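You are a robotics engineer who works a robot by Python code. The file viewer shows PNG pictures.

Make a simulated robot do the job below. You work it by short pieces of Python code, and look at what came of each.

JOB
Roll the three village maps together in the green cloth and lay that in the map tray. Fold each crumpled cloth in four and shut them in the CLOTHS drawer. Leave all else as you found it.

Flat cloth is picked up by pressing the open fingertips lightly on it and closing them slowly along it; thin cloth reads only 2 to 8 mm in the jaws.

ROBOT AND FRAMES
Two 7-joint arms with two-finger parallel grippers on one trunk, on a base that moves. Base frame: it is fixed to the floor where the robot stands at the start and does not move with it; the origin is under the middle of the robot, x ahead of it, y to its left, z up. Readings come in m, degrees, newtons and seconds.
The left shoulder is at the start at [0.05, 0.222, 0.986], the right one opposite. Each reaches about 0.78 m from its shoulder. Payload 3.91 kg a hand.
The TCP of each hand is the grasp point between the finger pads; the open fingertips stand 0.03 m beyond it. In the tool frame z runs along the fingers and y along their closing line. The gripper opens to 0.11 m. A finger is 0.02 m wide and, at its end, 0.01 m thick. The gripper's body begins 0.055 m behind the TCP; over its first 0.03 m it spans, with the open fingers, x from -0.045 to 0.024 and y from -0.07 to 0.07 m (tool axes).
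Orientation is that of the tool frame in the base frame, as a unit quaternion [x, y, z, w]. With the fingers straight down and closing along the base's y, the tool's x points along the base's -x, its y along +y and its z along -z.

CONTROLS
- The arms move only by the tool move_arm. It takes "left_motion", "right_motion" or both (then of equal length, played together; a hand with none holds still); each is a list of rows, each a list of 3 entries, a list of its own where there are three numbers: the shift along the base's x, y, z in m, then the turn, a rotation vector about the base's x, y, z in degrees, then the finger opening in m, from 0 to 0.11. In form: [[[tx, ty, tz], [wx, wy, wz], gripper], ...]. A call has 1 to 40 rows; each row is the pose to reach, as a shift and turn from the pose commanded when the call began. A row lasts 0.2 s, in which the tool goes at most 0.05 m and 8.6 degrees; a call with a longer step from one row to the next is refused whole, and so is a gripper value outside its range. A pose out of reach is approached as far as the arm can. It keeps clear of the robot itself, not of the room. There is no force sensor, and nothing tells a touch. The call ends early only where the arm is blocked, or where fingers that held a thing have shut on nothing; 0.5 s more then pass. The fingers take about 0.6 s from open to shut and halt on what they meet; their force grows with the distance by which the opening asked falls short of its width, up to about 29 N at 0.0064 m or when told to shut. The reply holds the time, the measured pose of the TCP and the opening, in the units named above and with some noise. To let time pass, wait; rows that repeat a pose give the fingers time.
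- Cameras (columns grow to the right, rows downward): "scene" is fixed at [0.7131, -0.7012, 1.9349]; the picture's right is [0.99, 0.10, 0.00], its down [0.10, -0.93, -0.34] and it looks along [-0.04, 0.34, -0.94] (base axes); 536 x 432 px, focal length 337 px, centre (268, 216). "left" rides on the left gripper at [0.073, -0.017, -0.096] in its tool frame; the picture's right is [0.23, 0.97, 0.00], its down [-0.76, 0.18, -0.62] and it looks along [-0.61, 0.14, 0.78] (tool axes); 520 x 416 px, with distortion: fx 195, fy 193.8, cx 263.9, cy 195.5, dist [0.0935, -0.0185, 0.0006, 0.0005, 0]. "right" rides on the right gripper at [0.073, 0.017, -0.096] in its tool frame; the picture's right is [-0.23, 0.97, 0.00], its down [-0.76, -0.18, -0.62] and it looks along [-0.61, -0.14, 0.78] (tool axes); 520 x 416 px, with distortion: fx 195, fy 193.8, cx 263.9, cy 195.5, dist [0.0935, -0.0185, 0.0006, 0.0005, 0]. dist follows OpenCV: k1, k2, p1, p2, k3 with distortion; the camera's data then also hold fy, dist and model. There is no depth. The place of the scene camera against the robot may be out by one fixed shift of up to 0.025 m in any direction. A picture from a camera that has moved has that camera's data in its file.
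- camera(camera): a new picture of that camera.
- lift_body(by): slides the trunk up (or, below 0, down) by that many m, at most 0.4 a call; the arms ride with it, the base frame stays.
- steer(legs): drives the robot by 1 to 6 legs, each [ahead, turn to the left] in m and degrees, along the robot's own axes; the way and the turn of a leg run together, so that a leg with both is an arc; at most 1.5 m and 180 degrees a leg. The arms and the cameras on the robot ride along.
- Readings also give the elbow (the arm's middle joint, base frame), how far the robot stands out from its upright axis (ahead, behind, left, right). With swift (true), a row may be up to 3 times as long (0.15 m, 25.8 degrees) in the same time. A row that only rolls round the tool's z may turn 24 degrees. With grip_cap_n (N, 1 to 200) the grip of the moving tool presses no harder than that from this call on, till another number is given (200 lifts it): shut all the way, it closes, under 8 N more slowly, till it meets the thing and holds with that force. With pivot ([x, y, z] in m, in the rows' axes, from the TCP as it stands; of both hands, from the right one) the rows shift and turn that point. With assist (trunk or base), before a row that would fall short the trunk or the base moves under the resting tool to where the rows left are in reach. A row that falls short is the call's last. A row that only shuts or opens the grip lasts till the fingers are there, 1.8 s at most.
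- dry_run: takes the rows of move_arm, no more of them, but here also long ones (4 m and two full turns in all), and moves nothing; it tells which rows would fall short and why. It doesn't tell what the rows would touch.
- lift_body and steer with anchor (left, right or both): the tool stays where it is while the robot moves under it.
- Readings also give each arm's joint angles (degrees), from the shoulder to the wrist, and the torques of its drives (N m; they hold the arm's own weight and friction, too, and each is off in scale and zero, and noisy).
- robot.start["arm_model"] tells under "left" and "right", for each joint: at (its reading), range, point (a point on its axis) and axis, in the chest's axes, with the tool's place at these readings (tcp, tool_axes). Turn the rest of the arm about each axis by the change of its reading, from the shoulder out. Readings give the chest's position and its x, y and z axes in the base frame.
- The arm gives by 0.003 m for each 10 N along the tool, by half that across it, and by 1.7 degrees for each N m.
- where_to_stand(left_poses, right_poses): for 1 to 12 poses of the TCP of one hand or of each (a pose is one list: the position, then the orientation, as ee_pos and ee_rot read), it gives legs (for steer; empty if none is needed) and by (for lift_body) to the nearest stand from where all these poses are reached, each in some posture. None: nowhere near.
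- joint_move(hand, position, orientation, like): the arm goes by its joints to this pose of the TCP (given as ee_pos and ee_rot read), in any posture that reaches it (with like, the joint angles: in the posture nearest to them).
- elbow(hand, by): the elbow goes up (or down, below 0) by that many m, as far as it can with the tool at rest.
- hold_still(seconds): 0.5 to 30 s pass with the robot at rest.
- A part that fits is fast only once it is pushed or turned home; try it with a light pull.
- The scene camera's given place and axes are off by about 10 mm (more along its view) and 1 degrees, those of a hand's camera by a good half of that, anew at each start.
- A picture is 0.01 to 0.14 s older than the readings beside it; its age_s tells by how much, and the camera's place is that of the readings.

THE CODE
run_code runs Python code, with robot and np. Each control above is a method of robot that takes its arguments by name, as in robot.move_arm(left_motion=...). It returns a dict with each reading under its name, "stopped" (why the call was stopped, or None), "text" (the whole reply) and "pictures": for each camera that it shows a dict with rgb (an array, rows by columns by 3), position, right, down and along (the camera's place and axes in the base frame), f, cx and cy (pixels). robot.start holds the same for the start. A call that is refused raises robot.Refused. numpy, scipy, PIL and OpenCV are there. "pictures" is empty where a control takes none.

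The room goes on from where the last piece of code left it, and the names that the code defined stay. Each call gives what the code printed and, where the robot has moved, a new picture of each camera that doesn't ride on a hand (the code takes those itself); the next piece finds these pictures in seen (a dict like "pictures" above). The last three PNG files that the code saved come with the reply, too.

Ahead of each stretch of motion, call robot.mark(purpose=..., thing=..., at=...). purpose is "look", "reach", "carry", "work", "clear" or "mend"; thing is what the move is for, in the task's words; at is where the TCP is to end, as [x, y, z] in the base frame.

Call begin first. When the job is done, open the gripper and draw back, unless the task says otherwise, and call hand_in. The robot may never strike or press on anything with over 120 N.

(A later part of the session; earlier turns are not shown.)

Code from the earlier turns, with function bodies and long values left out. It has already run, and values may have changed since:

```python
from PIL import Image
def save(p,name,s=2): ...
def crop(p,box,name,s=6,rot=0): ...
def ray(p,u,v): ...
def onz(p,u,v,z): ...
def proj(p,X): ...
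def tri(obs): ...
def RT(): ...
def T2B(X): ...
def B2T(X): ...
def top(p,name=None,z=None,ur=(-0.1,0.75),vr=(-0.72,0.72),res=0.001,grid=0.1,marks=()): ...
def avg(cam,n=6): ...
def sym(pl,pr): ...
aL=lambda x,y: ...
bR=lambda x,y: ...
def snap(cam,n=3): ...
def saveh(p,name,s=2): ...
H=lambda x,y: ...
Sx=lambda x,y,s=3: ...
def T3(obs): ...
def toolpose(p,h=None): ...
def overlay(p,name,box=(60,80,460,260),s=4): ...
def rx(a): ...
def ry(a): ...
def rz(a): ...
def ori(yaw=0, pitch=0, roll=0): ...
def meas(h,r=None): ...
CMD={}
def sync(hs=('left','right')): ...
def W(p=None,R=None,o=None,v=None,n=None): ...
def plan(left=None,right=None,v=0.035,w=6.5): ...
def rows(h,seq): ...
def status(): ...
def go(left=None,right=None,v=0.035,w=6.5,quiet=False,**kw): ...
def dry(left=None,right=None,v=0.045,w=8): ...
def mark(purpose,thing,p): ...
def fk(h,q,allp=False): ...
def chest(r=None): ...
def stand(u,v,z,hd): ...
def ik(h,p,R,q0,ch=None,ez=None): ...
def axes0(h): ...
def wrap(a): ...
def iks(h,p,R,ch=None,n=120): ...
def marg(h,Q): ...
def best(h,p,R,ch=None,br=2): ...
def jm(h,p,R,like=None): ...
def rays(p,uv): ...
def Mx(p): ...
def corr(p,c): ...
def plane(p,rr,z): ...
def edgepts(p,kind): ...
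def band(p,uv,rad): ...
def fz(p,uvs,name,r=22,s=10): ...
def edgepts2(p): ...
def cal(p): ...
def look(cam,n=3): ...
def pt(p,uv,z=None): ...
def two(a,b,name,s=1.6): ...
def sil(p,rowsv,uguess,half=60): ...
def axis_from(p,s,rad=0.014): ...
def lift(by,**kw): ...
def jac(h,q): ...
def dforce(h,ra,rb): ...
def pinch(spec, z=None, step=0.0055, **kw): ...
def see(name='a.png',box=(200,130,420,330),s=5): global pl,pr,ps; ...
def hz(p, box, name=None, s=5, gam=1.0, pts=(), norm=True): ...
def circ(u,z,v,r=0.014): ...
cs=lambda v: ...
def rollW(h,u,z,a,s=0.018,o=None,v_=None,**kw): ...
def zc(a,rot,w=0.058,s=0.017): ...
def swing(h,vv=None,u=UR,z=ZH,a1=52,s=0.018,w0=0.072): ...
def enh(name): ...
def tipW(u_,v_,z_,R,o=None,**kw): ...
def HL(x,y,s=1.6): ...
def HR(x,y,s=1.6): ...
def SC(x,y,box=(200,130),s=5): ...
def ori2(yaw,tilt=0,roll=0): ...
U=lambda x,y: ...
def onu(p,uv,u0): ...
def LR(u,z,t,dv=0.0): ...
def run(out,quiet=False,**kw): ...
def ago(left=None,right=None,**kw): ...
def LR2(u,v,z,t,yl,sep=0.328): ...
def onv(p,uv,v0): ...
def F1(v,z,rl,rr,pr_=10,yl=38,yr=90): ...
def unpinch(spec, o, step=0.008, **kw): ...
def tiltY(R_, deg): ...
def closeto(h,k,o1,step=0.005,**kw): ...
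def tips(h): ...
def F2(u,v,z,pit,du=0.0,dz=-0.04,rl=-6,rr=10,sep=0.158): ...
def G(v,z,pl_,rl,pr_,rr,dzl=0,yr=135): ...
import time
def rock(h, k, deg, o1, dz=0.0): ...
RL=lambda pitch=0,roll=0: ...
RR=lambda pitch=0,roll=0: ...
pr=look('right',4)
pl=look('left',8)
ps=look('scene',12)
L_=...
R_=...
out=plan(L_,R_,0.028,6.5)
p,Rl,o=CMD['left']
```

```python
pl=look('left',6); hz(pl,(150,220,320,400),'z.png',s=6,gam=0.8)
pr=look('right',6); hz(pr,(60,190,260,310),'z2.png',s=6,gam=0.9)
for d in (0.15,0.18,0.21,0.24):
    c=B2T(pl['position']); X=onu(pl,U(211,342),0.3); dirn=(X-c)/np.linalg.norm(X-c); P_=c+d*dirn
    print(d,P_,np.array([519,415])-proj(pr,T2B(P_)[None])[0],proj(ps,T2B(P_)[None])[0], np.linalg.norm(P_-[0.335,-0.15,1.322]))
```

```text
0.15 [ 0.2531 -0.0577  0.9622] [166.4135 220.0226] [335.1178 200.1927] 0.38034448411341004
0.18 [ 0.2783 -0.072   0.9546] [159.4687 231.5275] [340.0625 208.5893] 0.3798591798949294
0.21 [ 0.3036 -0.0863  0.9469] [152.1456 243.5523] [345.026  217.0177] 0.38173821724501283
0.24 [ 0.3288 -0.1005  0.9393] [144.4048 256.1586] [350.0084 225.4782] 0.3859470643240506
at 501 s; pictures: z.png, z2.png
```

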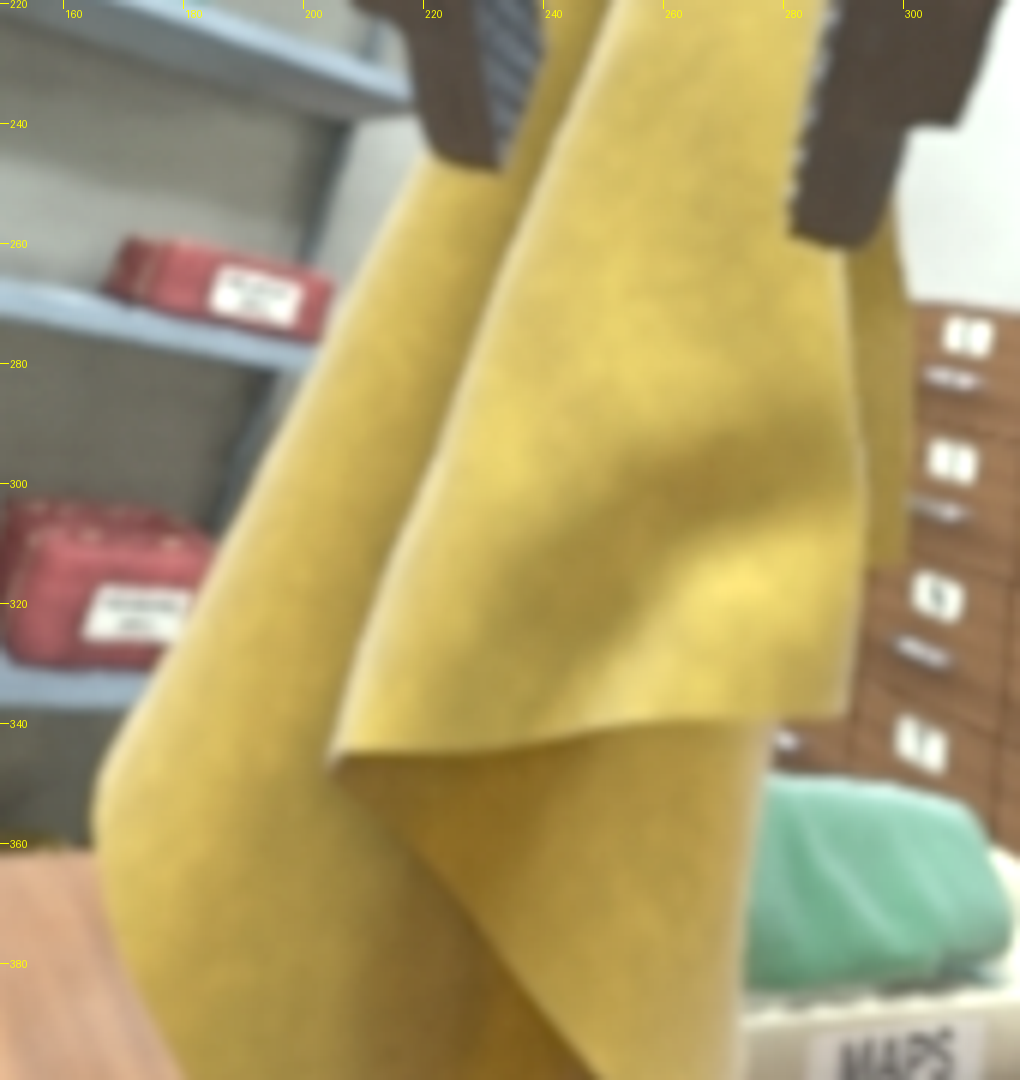

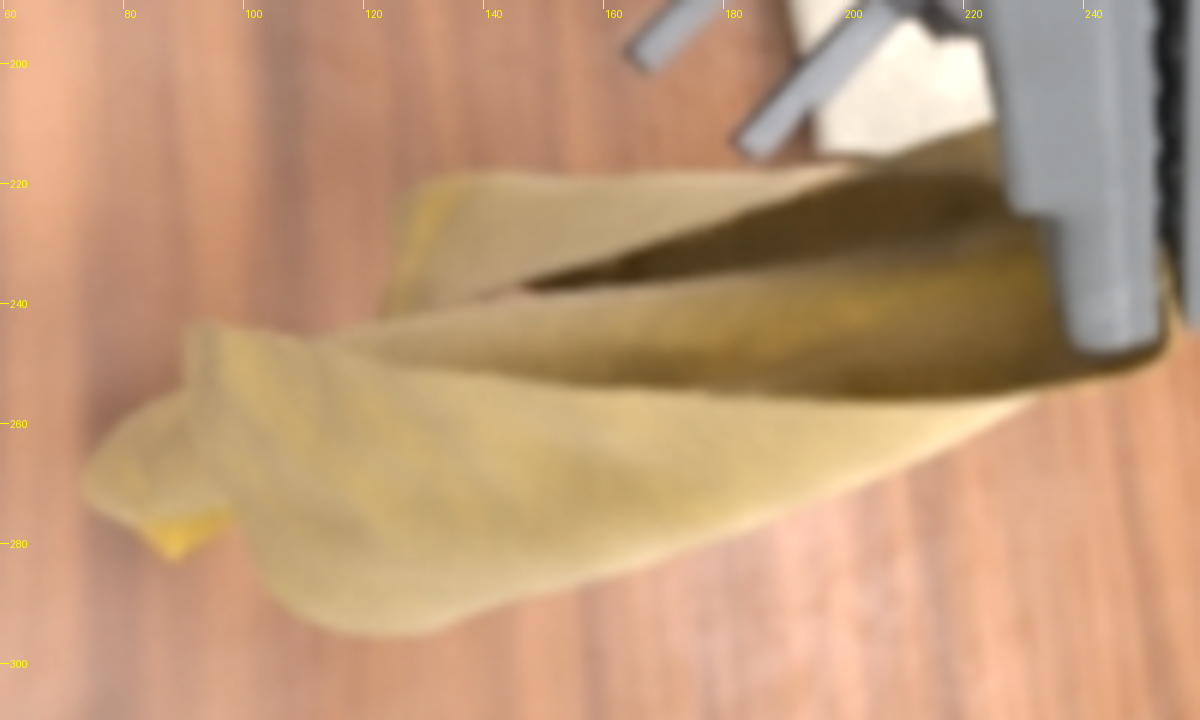

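```python
ps=look('scene',10)
def rayp(p,px,ds):
    c=B2T(p['position']); X=pt(p,px,c[2]-0.01); dirn=(X-c)/np.linalg.norm(X-c)
    return c,dirn
def ray3(p,px):
    c=B2T(p['position']); X=onu(p,px,c[0]+0.1); d=(X-c)/np.linalg.norm(X-c); return c,d
pts_=[]
for px in ((290,338),(205,345),(293,300),(300,314),(250,340)):
    c,d=ray3(pl,U(*px)); L=[c+t*d for t in np.arange(0.15,0.36,0.03)]; pts_.append(np.array(L))
    print(px)
    for P_ in L: print('  ',np.round(P_,3),np.round(np.array([519,415])-proj(pr,T2B(P_)[None])[0]),np.round(proj(ps,T2B(P_)[None])[0]), round(np.linalg.norm(P_-[0.335,-0.15,1.322]),3))
hz(ps,(315,195,385,275),'z3.png',s=13,gam=0.8,pts=pts_[:2]);
```

```text
(290, 338)
   [ 0.225 -0.097  0.975] [149. 206.] [322. 205.] 0.368
   [ 0.245 -0.119  0.97 ] [136. 216.] [324. 214.] 0.365
   [ 0.264 -0.141  0.964] [123. 226.] [326. 224.] 0.365
   [ 0.284 -0.163  0.959] [109. 237.] [329. 233.] 0.366
   [ 0.304 -0.185  0.954] [ 92. 249.] [331. 243.] 0.371
   [ 0.323 -0.207  0.949] [ 75. 263.] [334. 253.] 0.377
   [ 0.343 -0.229  0.944] [ 55. 278.] [336. 263.] 0.386
(205, 345)
   [ 0.254 -0.055  0.96 ] [167. 221.] [336. 200.] 0.383
   [ 0.28  -0.068  0.952] [161. 232.] [341. 208.] 0.383
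   [ 0.305 -0.082  0.944] [154. 244.] [346. 216.] 0.385
   [ 0.33  -0.096  0.936] [146. 257.] [351. 225.] 0.39
   [ 0.356 -0.11   0.928] [139. 270.] [356. 233.] 0.397
   [ 0.381 -0.123  0.92 ] [130. 284.] [361. 242.] 0.405
   [ 0.407 -0.137  0.912] [122. 298.] [366. 250.] 0.416
(293, 300)
   [ 0.227 -0.097  0.997] [152. 205.] [323. 202.] 0.347
   [ 0.248 -0.12   0.996] [140. 214.] [326. 212.] 0.339
   [ 0.268 -0.142  0.995] [127. 225.] [329. 221.] 0.334
   [ 0.288 -0.164  0.995] [113. 236.] [332. 231.] 0.331
   [ 0.308 -0.186  0.994] [ 96. 249.] [335. 240.] 0.331
   [ 0.328 -0.209  0.993] [ 77. 264.] [338. 250.] 0.334
   [ 0.348 -0.231  0.992] [ 55. 281.] [341. 261.] 0.34
(300, 314)
   [ 0.223 -0.101  0.99 ] [149. 204.] [321. 204.] 0.354
   [ 0.242 -0.124  0.987] [136. 213.] [323. 213.] 0.348
   [ 0.261 -0.147  0.985] [122. 223.] [326. 223.] 0.345
   [ 0.281 -0.17   0.983] [107. 234.] [328. 232.] 0.344
   [ 0.3   -0.193  0.981] [ 89. 246.] [330. 242.] 0.346
   [ 0.319 -0.216  0.979] [ 69. 260.] [333. 252.] 0.35
   [ 0.338 -0.238  0.976] [ 47. 276.] [335. 263.] 0.357
(250, 340)
   [ 0.241 -0.078  0.968] [157. 214.] [329. 203.] 0.374
   [ 0.264 -0.096  0.961] [148. 225.] [333. 212.] 0.372
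   [ 0.286 -0.115  0.955] [138. 237.] [336. 221.] 0.372
   [ 0.309 -0.133  0.948] [127. 249.] [340. 230.] 0.375
   [ 0.332 -0.151  0.942] [115. 262.] [344. 240.] 0.38
   [ 0.355 -0.17   0.935] [102. 276.] [348. 249.] 0.388
   [ 0.378 -0.188  0.928] [ 88. 291.] [352. 258.] 0.398
at 501 s; pictures: z3.png
```

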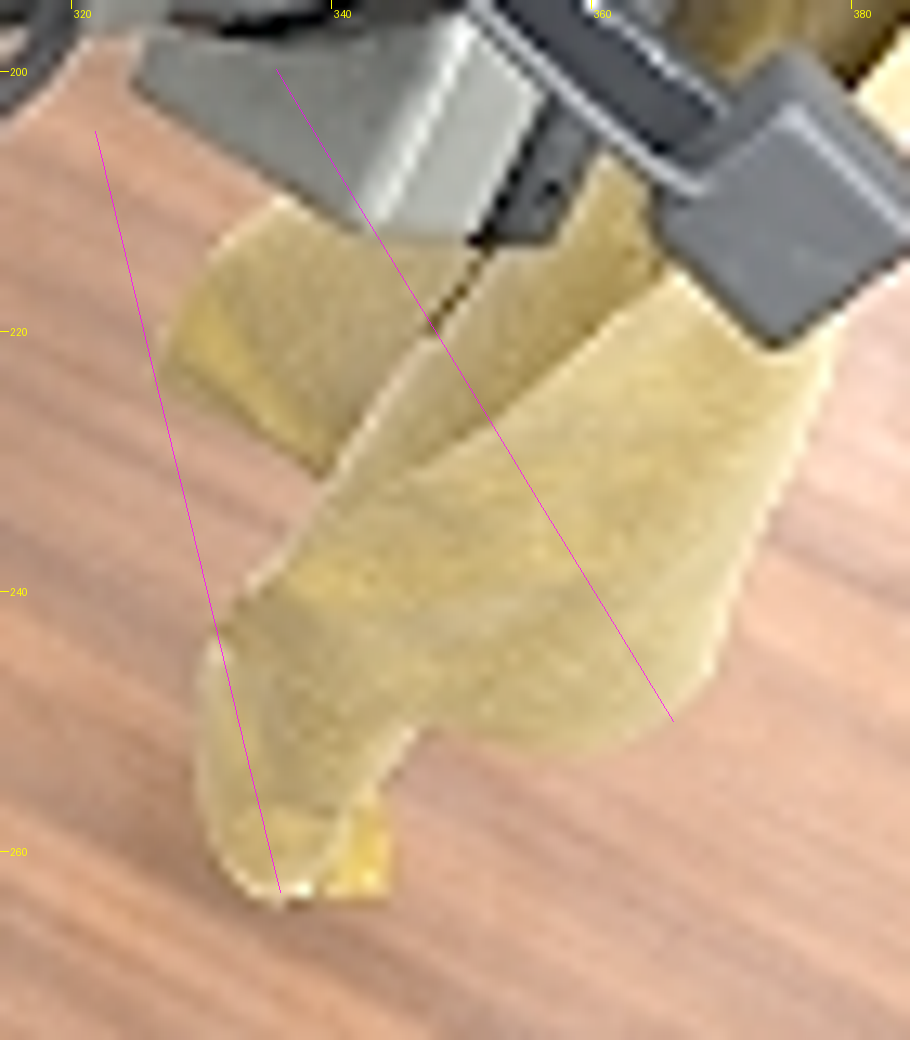

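```python
pl0=pl
Rl=ori2(-4,72)
mark('reach','yellow cloth corner',(0.255,-0.137,0.98))
ago(left=[tipW(0.228,-0.105,1.01,ori2(-24,71),0.034),tipW(0.228,-0.134,0.985,Rl,0.034)])
pl=look('left',6); hz(pl,(150,170,340,370),'z.png',s=5,gam=0.8)
pr=look('right',6); hz(pr,(60,170,260,290),'z2.png',s=6,gam=0.9)
ps=look('scene',8); hz(ps,(300,185,370,255),'z3.png',s=13,gam=0.8);
```

```text
6 rows; every row is in reach
left [ 0.1988 -0.1317  0.9947] err mm [-0.8  0.3  0.4] deg 0.2 open 0.0336 q [51.9, 0.9, -90.9, 119.3, -22.3, -114.9, 79.6] el [0.12 0.14 0.98]
right [ 0.3197 -0.1663  1.3412] err mm [ 0.   0.5 -0.4] deg 0.3 open 0.0019 q [109.4, 34.3, -57.0, 85.5, 96.9, -85.4, -114.2] el [ 0.11 -0.44  1.26]
t 502.9 stopped None chest [-0.1675 -0.0584  1.1665]
at 503 s; pictures: scene, z.png, z2.png, z3.png
```

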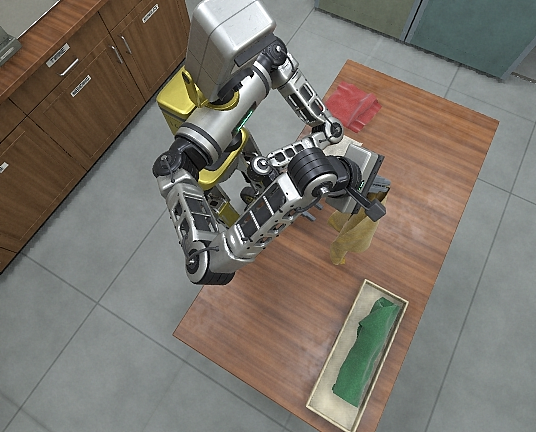

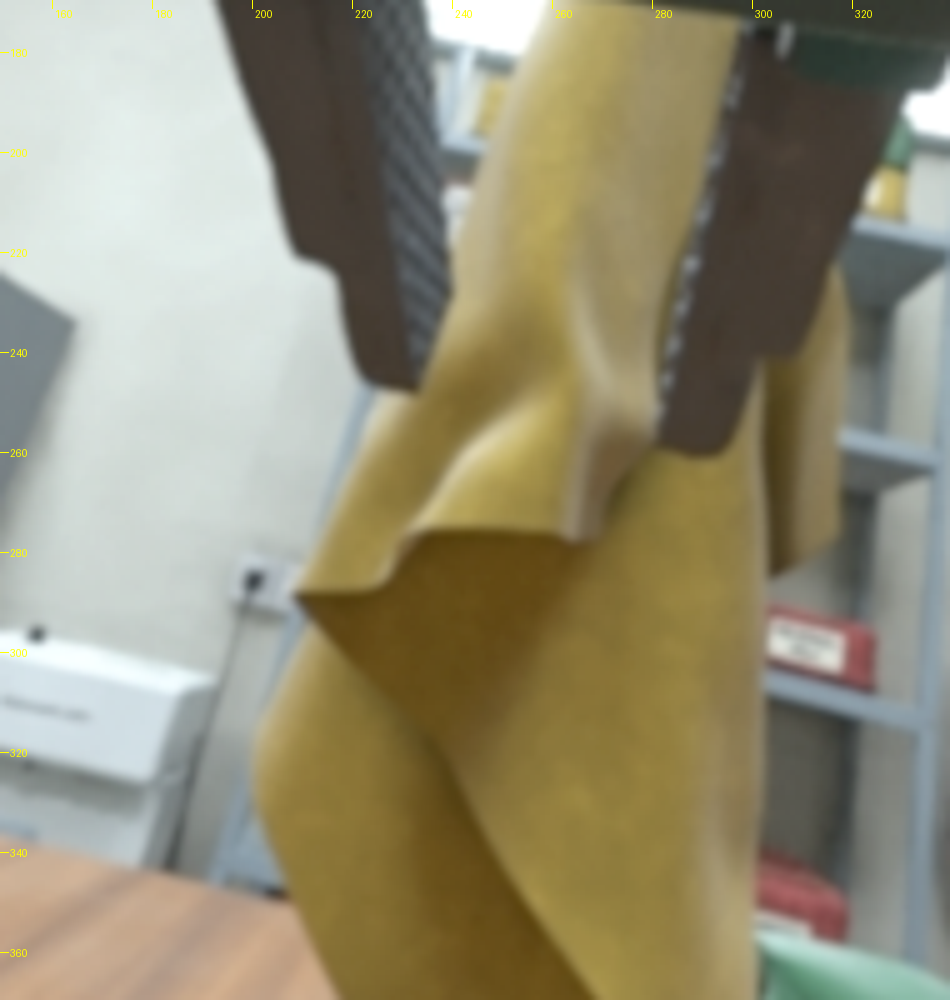

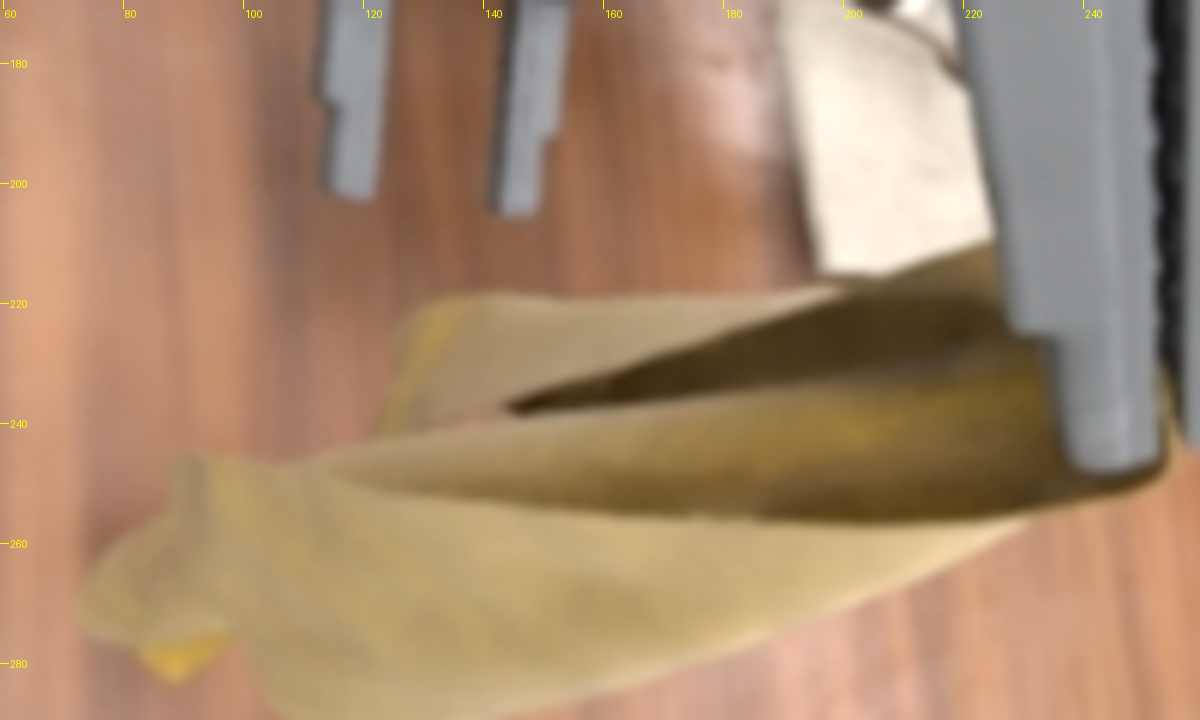

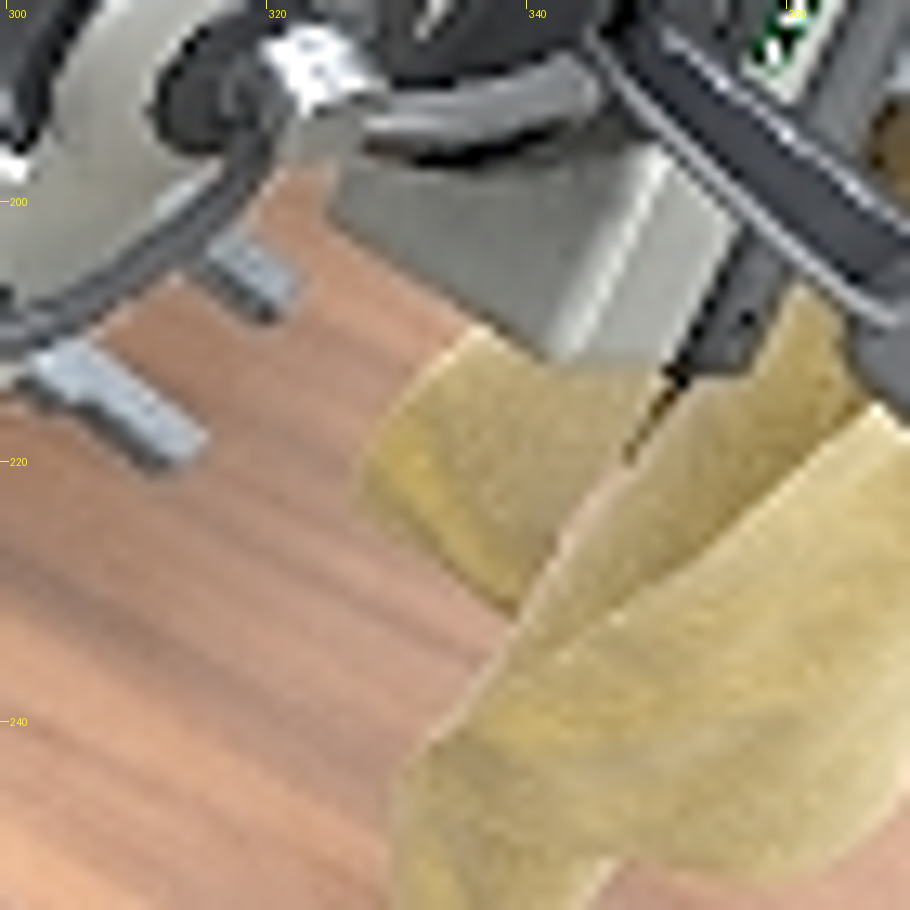

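```python
print(T3([(pl0,*U(300.5,314)),(pl,*U(317,277))]))
print(T3([(pl0,*U(300.5,314)),(pl,*U(317,277)),(ps,331,244),(pr,*U(89,245))]))
print(T3([(pl,*U(317,277)),(ps,331,244)]),T3([(pl,*U(317,277)),(pr,*U(89,245))]))
print('c1',T3([(pl,*U(269,278)),(ps,339.5,232)]))
pl=look('left',10); hz(pl,(270,190,340,310),'z.png',s=9,gam=0.8)
pr=look('right',10); a=pr['rgb'][::-1,::-1][230:305,65:185].astype(float).mean(2); lo,hi=np.percentile(a,[8,99])
Image.fromarray((np.clip((a-lo)/(hi-lo),0,1)*255).astype(np.uint8)).resize((1200,750),Image.BICUBIC).save('z2.png')
ps=look('scene',24); a=ps['rgb'][220:270,322:377].astype(float)[...,1]; lo,hi=np.percentile(a,[3,99])
Image.fromarray((np.clip((a-lo)/(hi-lo),0,1)*255).astype(np.uint8)).resize((55*18,50*18),Image.BICUBIC).save('z3.png')
```

```text
(array([ 0.3041, -0.1987,  0.9805]), [0.0001, 0.0001])
(array([ 0.301 , -0.1956,  0.9806]), [0.0005, 0.0023, 0.003, 0.0039])
(array([ 0.3036, -0.1976,  0.9808]), [0.001, 0.001]) (array([ 0.2977, -0.1948,  0.9799]), [0.0021, 0.0021])
c1 (array([ 0.3094, -0.1483,  0.9688]), [0.0013, 0.0013])
at 503 s; pictures: z.png, z2.png, z3.png
```

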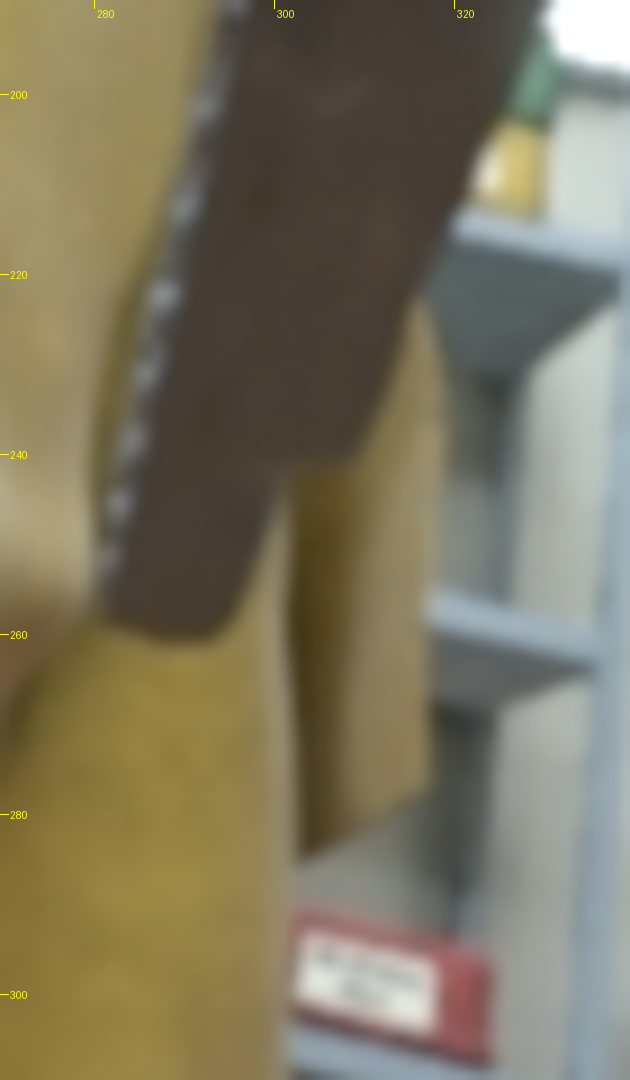

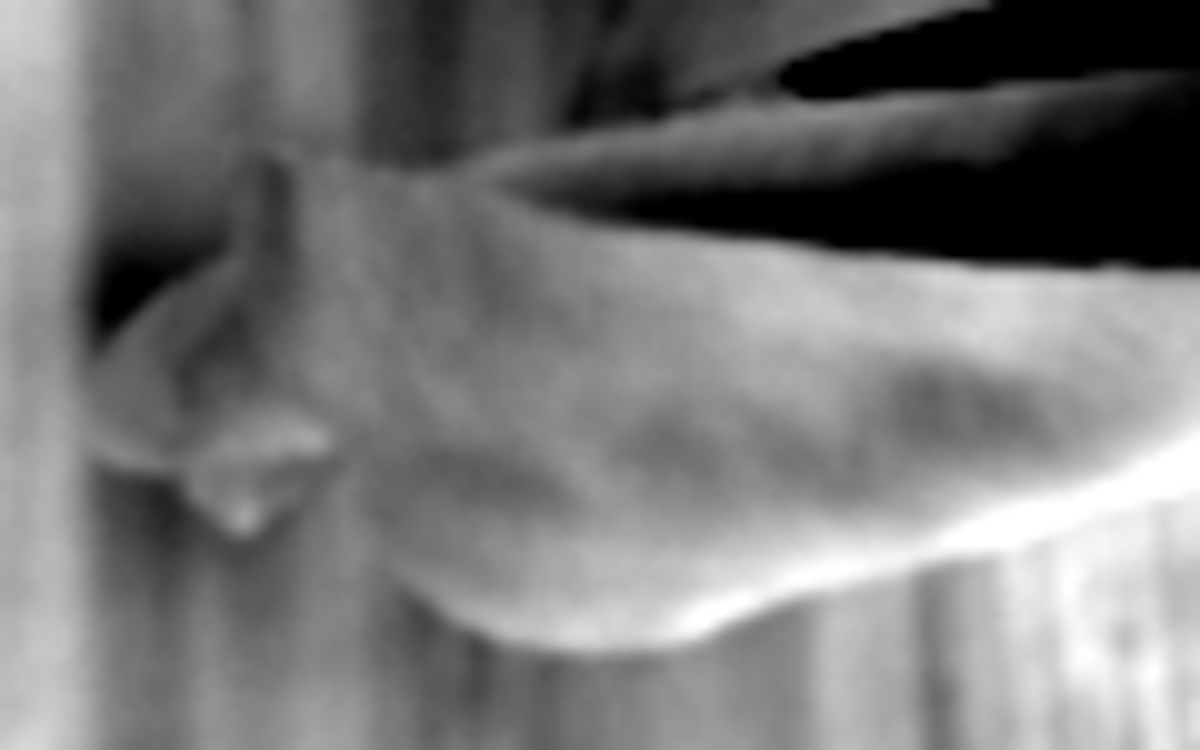

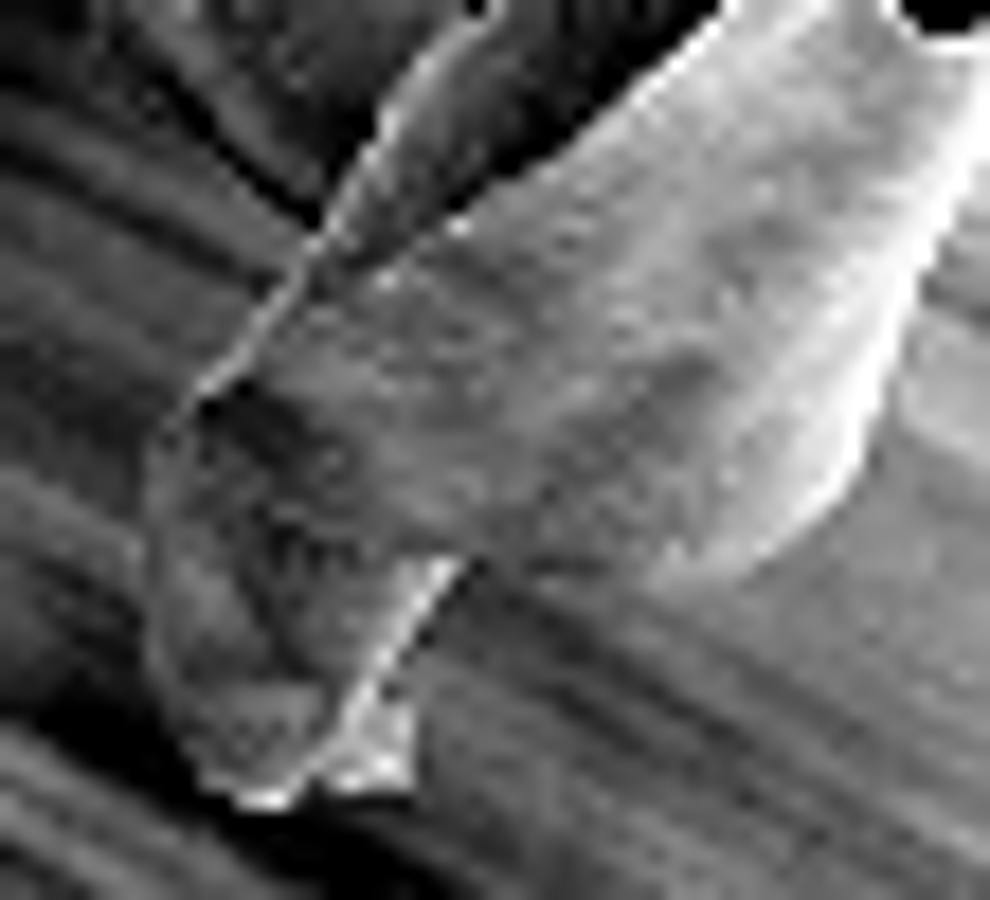

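```python
p,Rr,o=CMD['right']
mark('reach','yellow cloth corner',(0.25,-0.137,0.998))
ago(right=[W(p+[0.005,0.06,0.0],Rr,0.0,v=0.01),W(n=3)],left=[W(),tipW(0.272,-0.138,0.995,ori2(-2,76),0.028,v=0.014)])
time.sleep(3)
pl1=pl; pl=look('left',6); hz(pl,(170,170,340,340),'z.png',s=6,gam=0.8)
pr=look('right',6); hz(pr,(60,190,260,310),'z2.png',s=6,gam=0.9)
ps=look('scene',8); hz(ps,(315,185,385,255),'z3.png',s=13,gam=0.8);
```

```text
10 rows; every row is in reach
left [ 0.243  -0.1369  1.0032] err mm [0.1 0.  0.9] deg 0.3 open 0.0295 q [47.1, 0.9, -83.0, 112.5, -29.5, -105.5, 73.2] el [0.11 0.14 0.97]
right [ 0.325  -0.1065  1.3414] err mm [ 0.3  0.3 -0.2] deg 0.3 open 0.0019 q [110.6, 25.8, -58.9, 82.7, 92.9, -83.3, -109.4] el [ 0.13 -0.4   1.27]
t 505.6 stopped None chest [-0.1674 -0.0584  1.167 ]
at 509 s; pictures: scene, z.png, z2.png, z3.png
```

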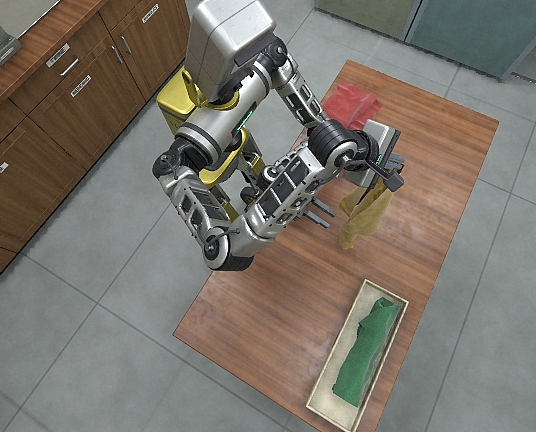

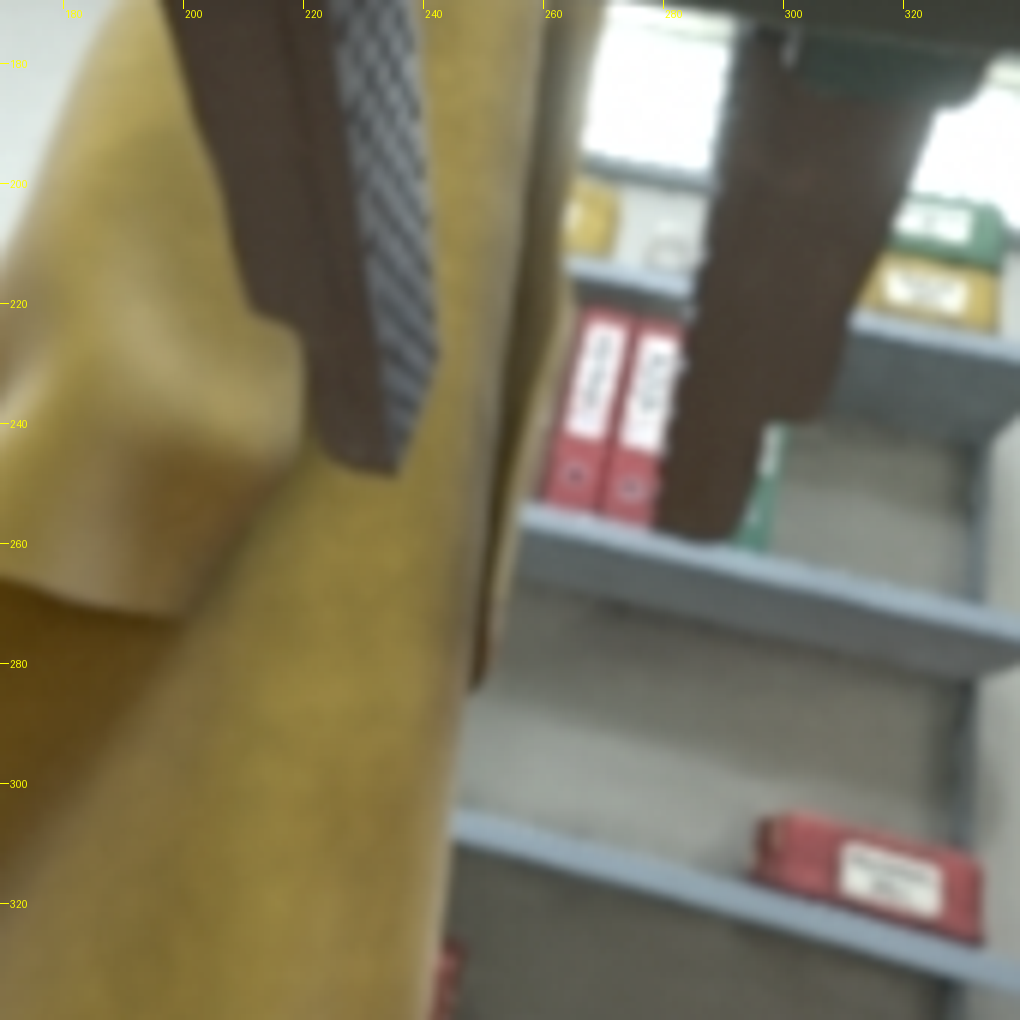

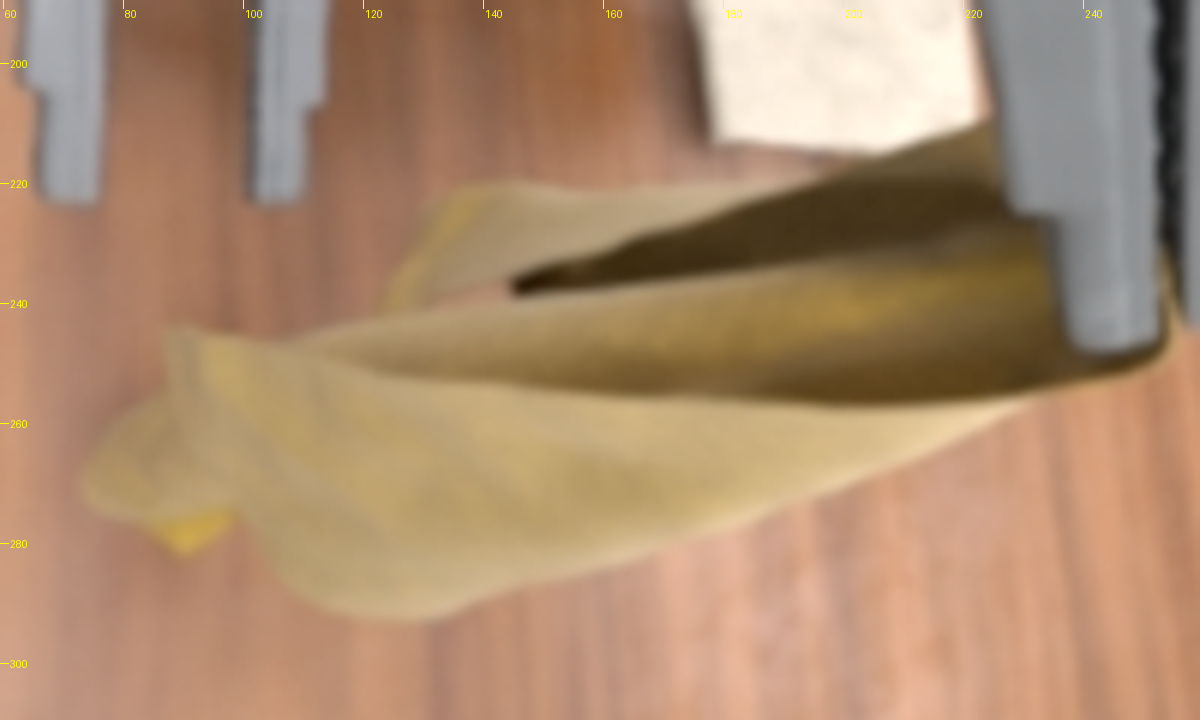

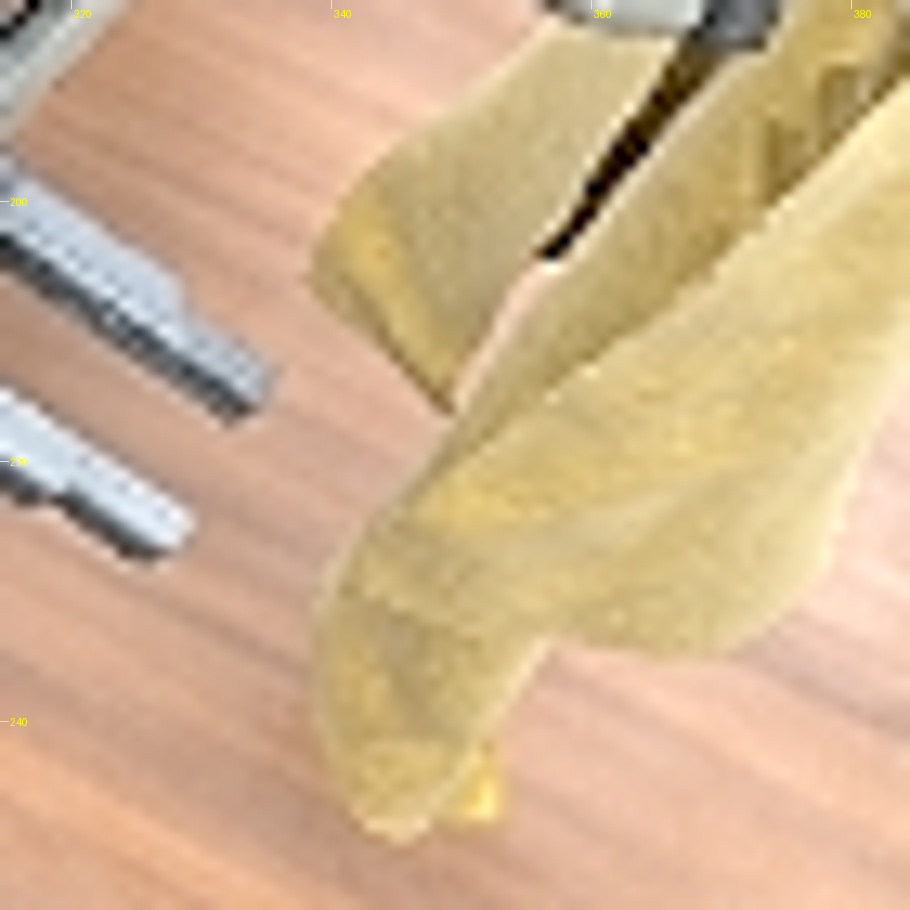

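```python
pl=look('left',8); pr=look('right',6); hz(pl,(220,190,290,310),'z.png',s=9,gam=0.8)
print(T3([(pl,*U(252,278)),(pr,*U(87,244))]),T3([(pl,*U(252,278)),(ps,341,229)]))
for px in ((252,278),(257,250),(264,220),(248,270),(250,250),(249,284)):
    print(px,[np.round(onu(pl,U(*px),u_),4).tolist() for u_ in (0.308,0.33)])
tips('left')
```

```text
(array([ 0.3005, -0.1352,  0.9729]), [0.0009, 0.0009]) (array([ 0.3091, -0.1367,  0.9733]), [0.0013, 0.0013])
(252, 278) [[0.308, -0.1356, 0.9737], [0.33, -0.1341, 0.9765]]
(257, 250) [[0.308, -0.1343, 0.999], [0.33, -0.1327, 1.0049]]
(264, 220) [[0.308, -0.1344, 1.0304], [0.33, -0.1328, 1.0402]]
(248, 270) [[0.308, -0.1306, 0.9795], [0.33, -0.1285, 0.983]]
(250, 250) [[0.308, -0.128, 0.9975], [0.33, -0.1256, 1.0033]]
(249, 284) [[0.308, -0.1342, 0.9683], [0.33, -0.1326, 0.9705]]
left tilt deg (+y finger lower) -0.15 tilt x 55.53 +y tip [ 0.2726 -0.1191  0.9959] -y tip [ 0.2714 -0.1566  0.9958]
at 509 s; pictures: z.png
```

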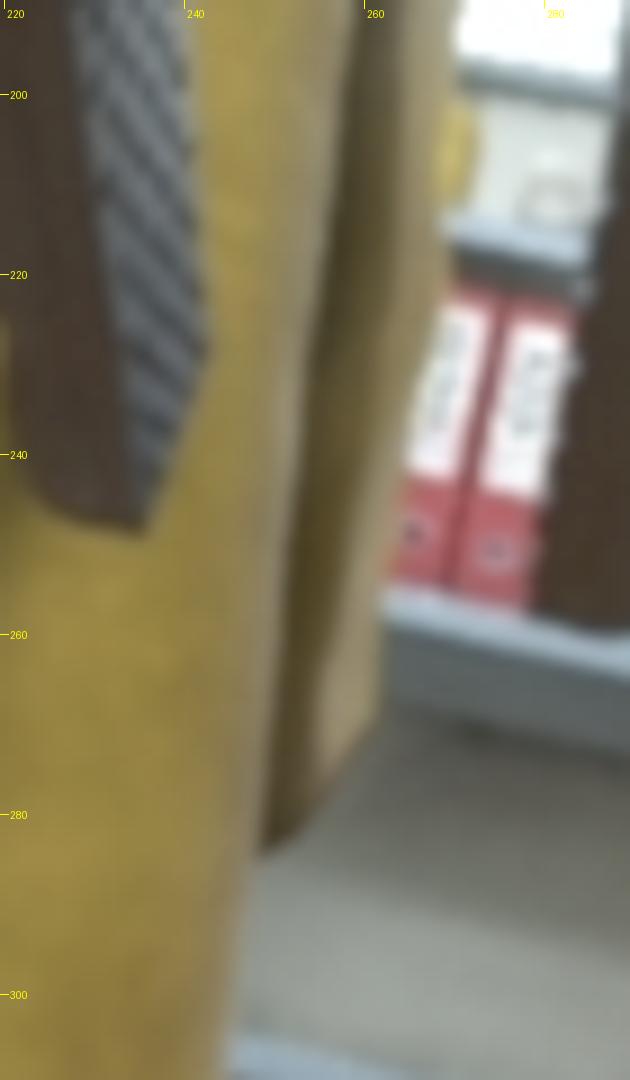

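```python
ims=[]
for i in range(4):
    p_=look('left',2); ims.append(hz(p_,(225,200,290,305),None,s=5,gam=0.8)); time.sleep(0.3)
Image.fromarray(np.hstack(ims)).save('z.png')
pr=look('right',6); ps=look('scene',8)
hz(pr,(60,200,160,300),'z2.png',s=8,gam=0.9)
print(T3([(pl,*U(261.5,269)),(pr,*U(87,244))]),T3([(pl,*U(261.5,269)),(ps,341,229)]))
for px in ((261.5,269),(264,240),(249,270),(252,240)):
    print(px,[np.round(onu(pl,U(*px),u_),4).tolist() for u_ in (0.308,0.33)])
```

```text
(array([ 0.3016, -0.1389,  0.9823]), [0.0034, 0.0034]) (array([ 0.309 , -0.142 ,  0.9832]), [0.0, 0.0])
(261.5, 269) [[0.308, -0.142, 0.983], [0.33, -0.1414, 0.9869]]
(264, 240) [[0.308, -0.1387, 1.0099], [0.33, -0.1376, 1.0172]]
(249, 270) [[0.308, -0.1314, 0.9797], [0.33, -0.1294, 0.9832]]
(252, 240) [[0.308, -0.1276, 1.0074], [0.33, -0.1251, 1.0144]]
at 509 s; pictures: z.png, z2.png
```

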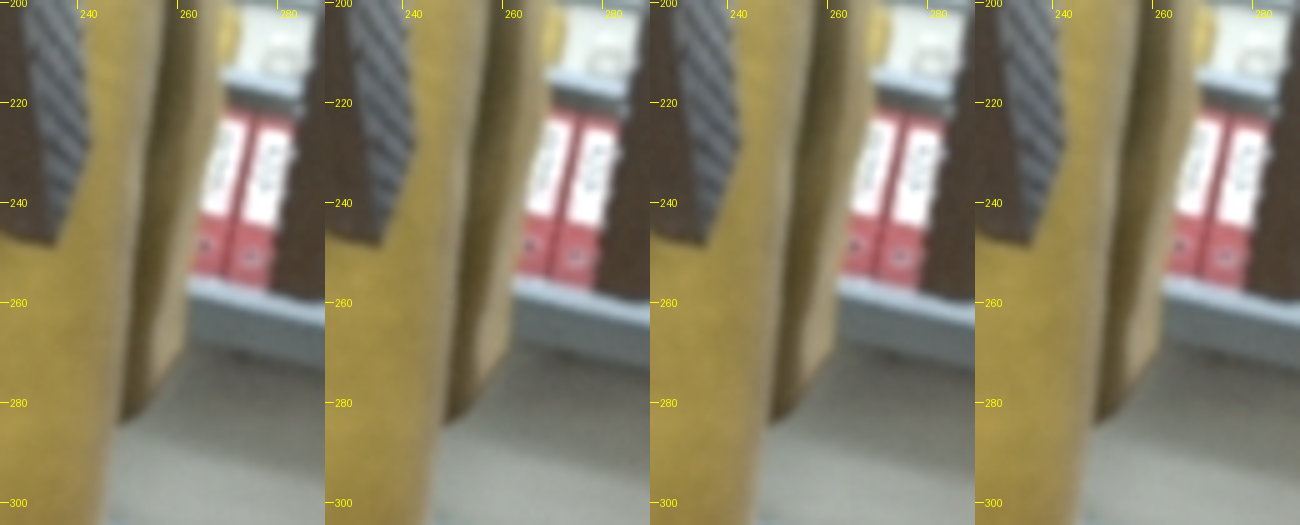

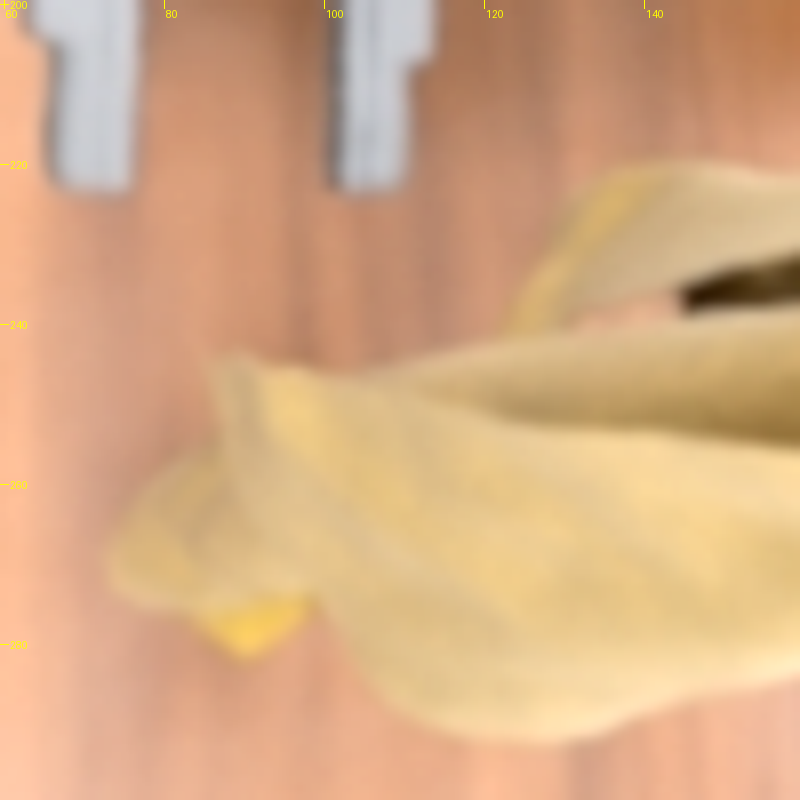

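```python
Rl=ori2(0,78)
ago(left=[tipW(0.298,-0.1455,0.992,Rl,0.024,v=0.014),tipW(0.327,-0.1455,0.990,Rl,0.024,v=0.008)])
time.sleep(0.5)
pl=look('left',4); hz(pl,(190,170,320,320),'z.png',s=7,gam=0.8)
pr=look('right',4); hz(pr,(50,200,150,300),'z2.png',s=8,gam=0.9);
```

```text
6 rows; every row is in reach
left [ 0.2974 -0.145   0.9968] err mm [-0.2  0.5  0.6] deg 0.4 open 0.0235 q [49.6, 0.1, -80.5, 101.4, -28.4, -97.3, 76.4] el [0.12 0.14 0.98]
right [ 0.3249 -0.1065  1.3415] err mm [ 0.2  0.2 -0.1] deg 0.3 open 0.0019 q [110.6, 25.8, -58.9, 82.8, 92.9, -83.3, -109.4] el [ 0.13 -0.4   1.27]
t 510.8 stopped None chest [-0.1674 -0.0584  1.1671]
at 512 s; pictures: scene, z.png, z2.png
```

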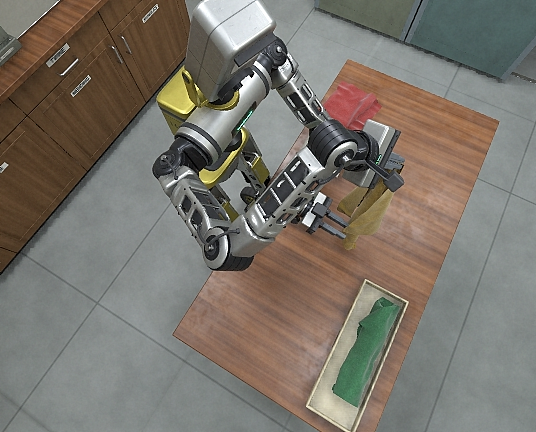

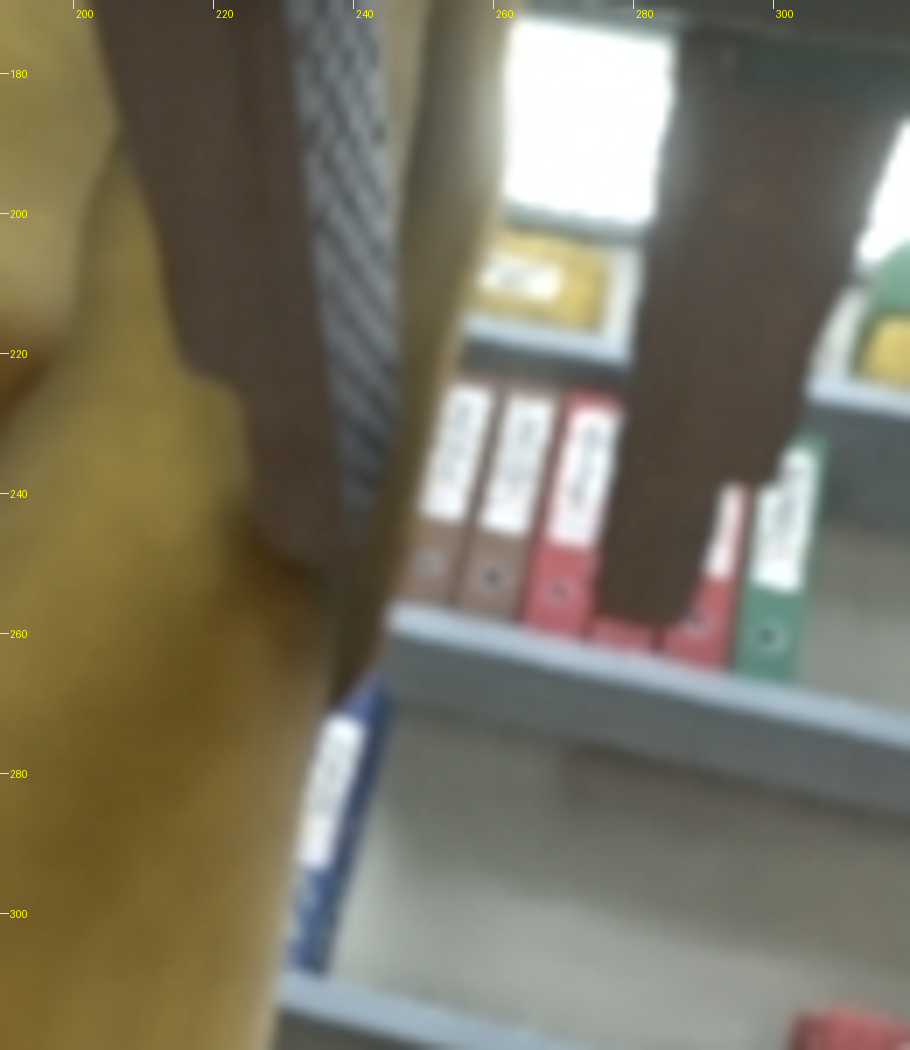

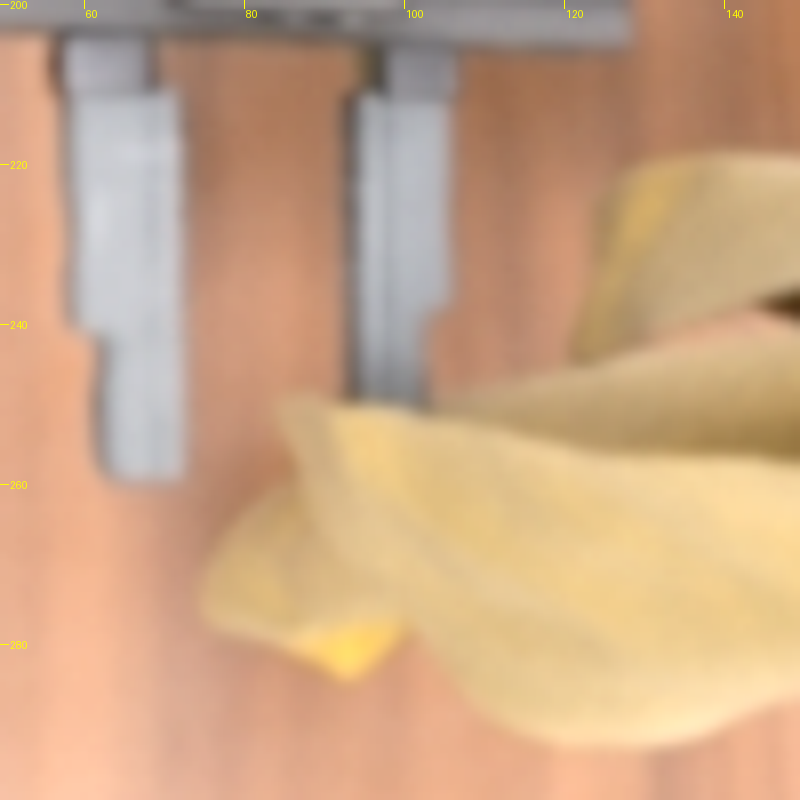

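```python
p,Rl,o=CMD['left']; z_=Rl[:,2]*[1,1,0]; y_=Rl[:,1]
seq=[(p+0.007*z_-0.001*y_,Rl,0.024),(p+0.013*z_+0.001*y_,Rl,0.018),(p+0.014*z_+0.003*y_,Rl,0.012),(p+0.014*z_+0.004*y_,Rl,0.0),(p+0.014*z_+0.004*y_,Rl,0.0)]
run({'left':seq})
pl=look('left',4); hz(pl,(190,170,320,320),'z.png',s=7,gam=0.8)
pr=look('right',4); hz(pr,(50,200,150,300),'z2.png',s=8,gam=0.9);
```

```text
left [ 0.3103 -0.1418  0.9971] err mm [-1.  -0.3  0.9] deg 0.2 open 0.0019 q [50.0, 0.9, -79.3, 100.2, -27.6, -95.0, 76.4] el [0.12 0.14 0.98]
right [ 0.3248 -0.1064  1.3415] err mm [ 0.1  0.3 -0.1] deg 0.3 open 0.0019 q [110.6, 25.8, -58.9, 82.8, 92.9, -83.3, -109.4] el [ 0.13 -0.4   1.27]
t 513.0 stopped None chest [-0.1675 -0.0584  1.1671]
at 514 s; pictures: scene, z.png, z2.png
```

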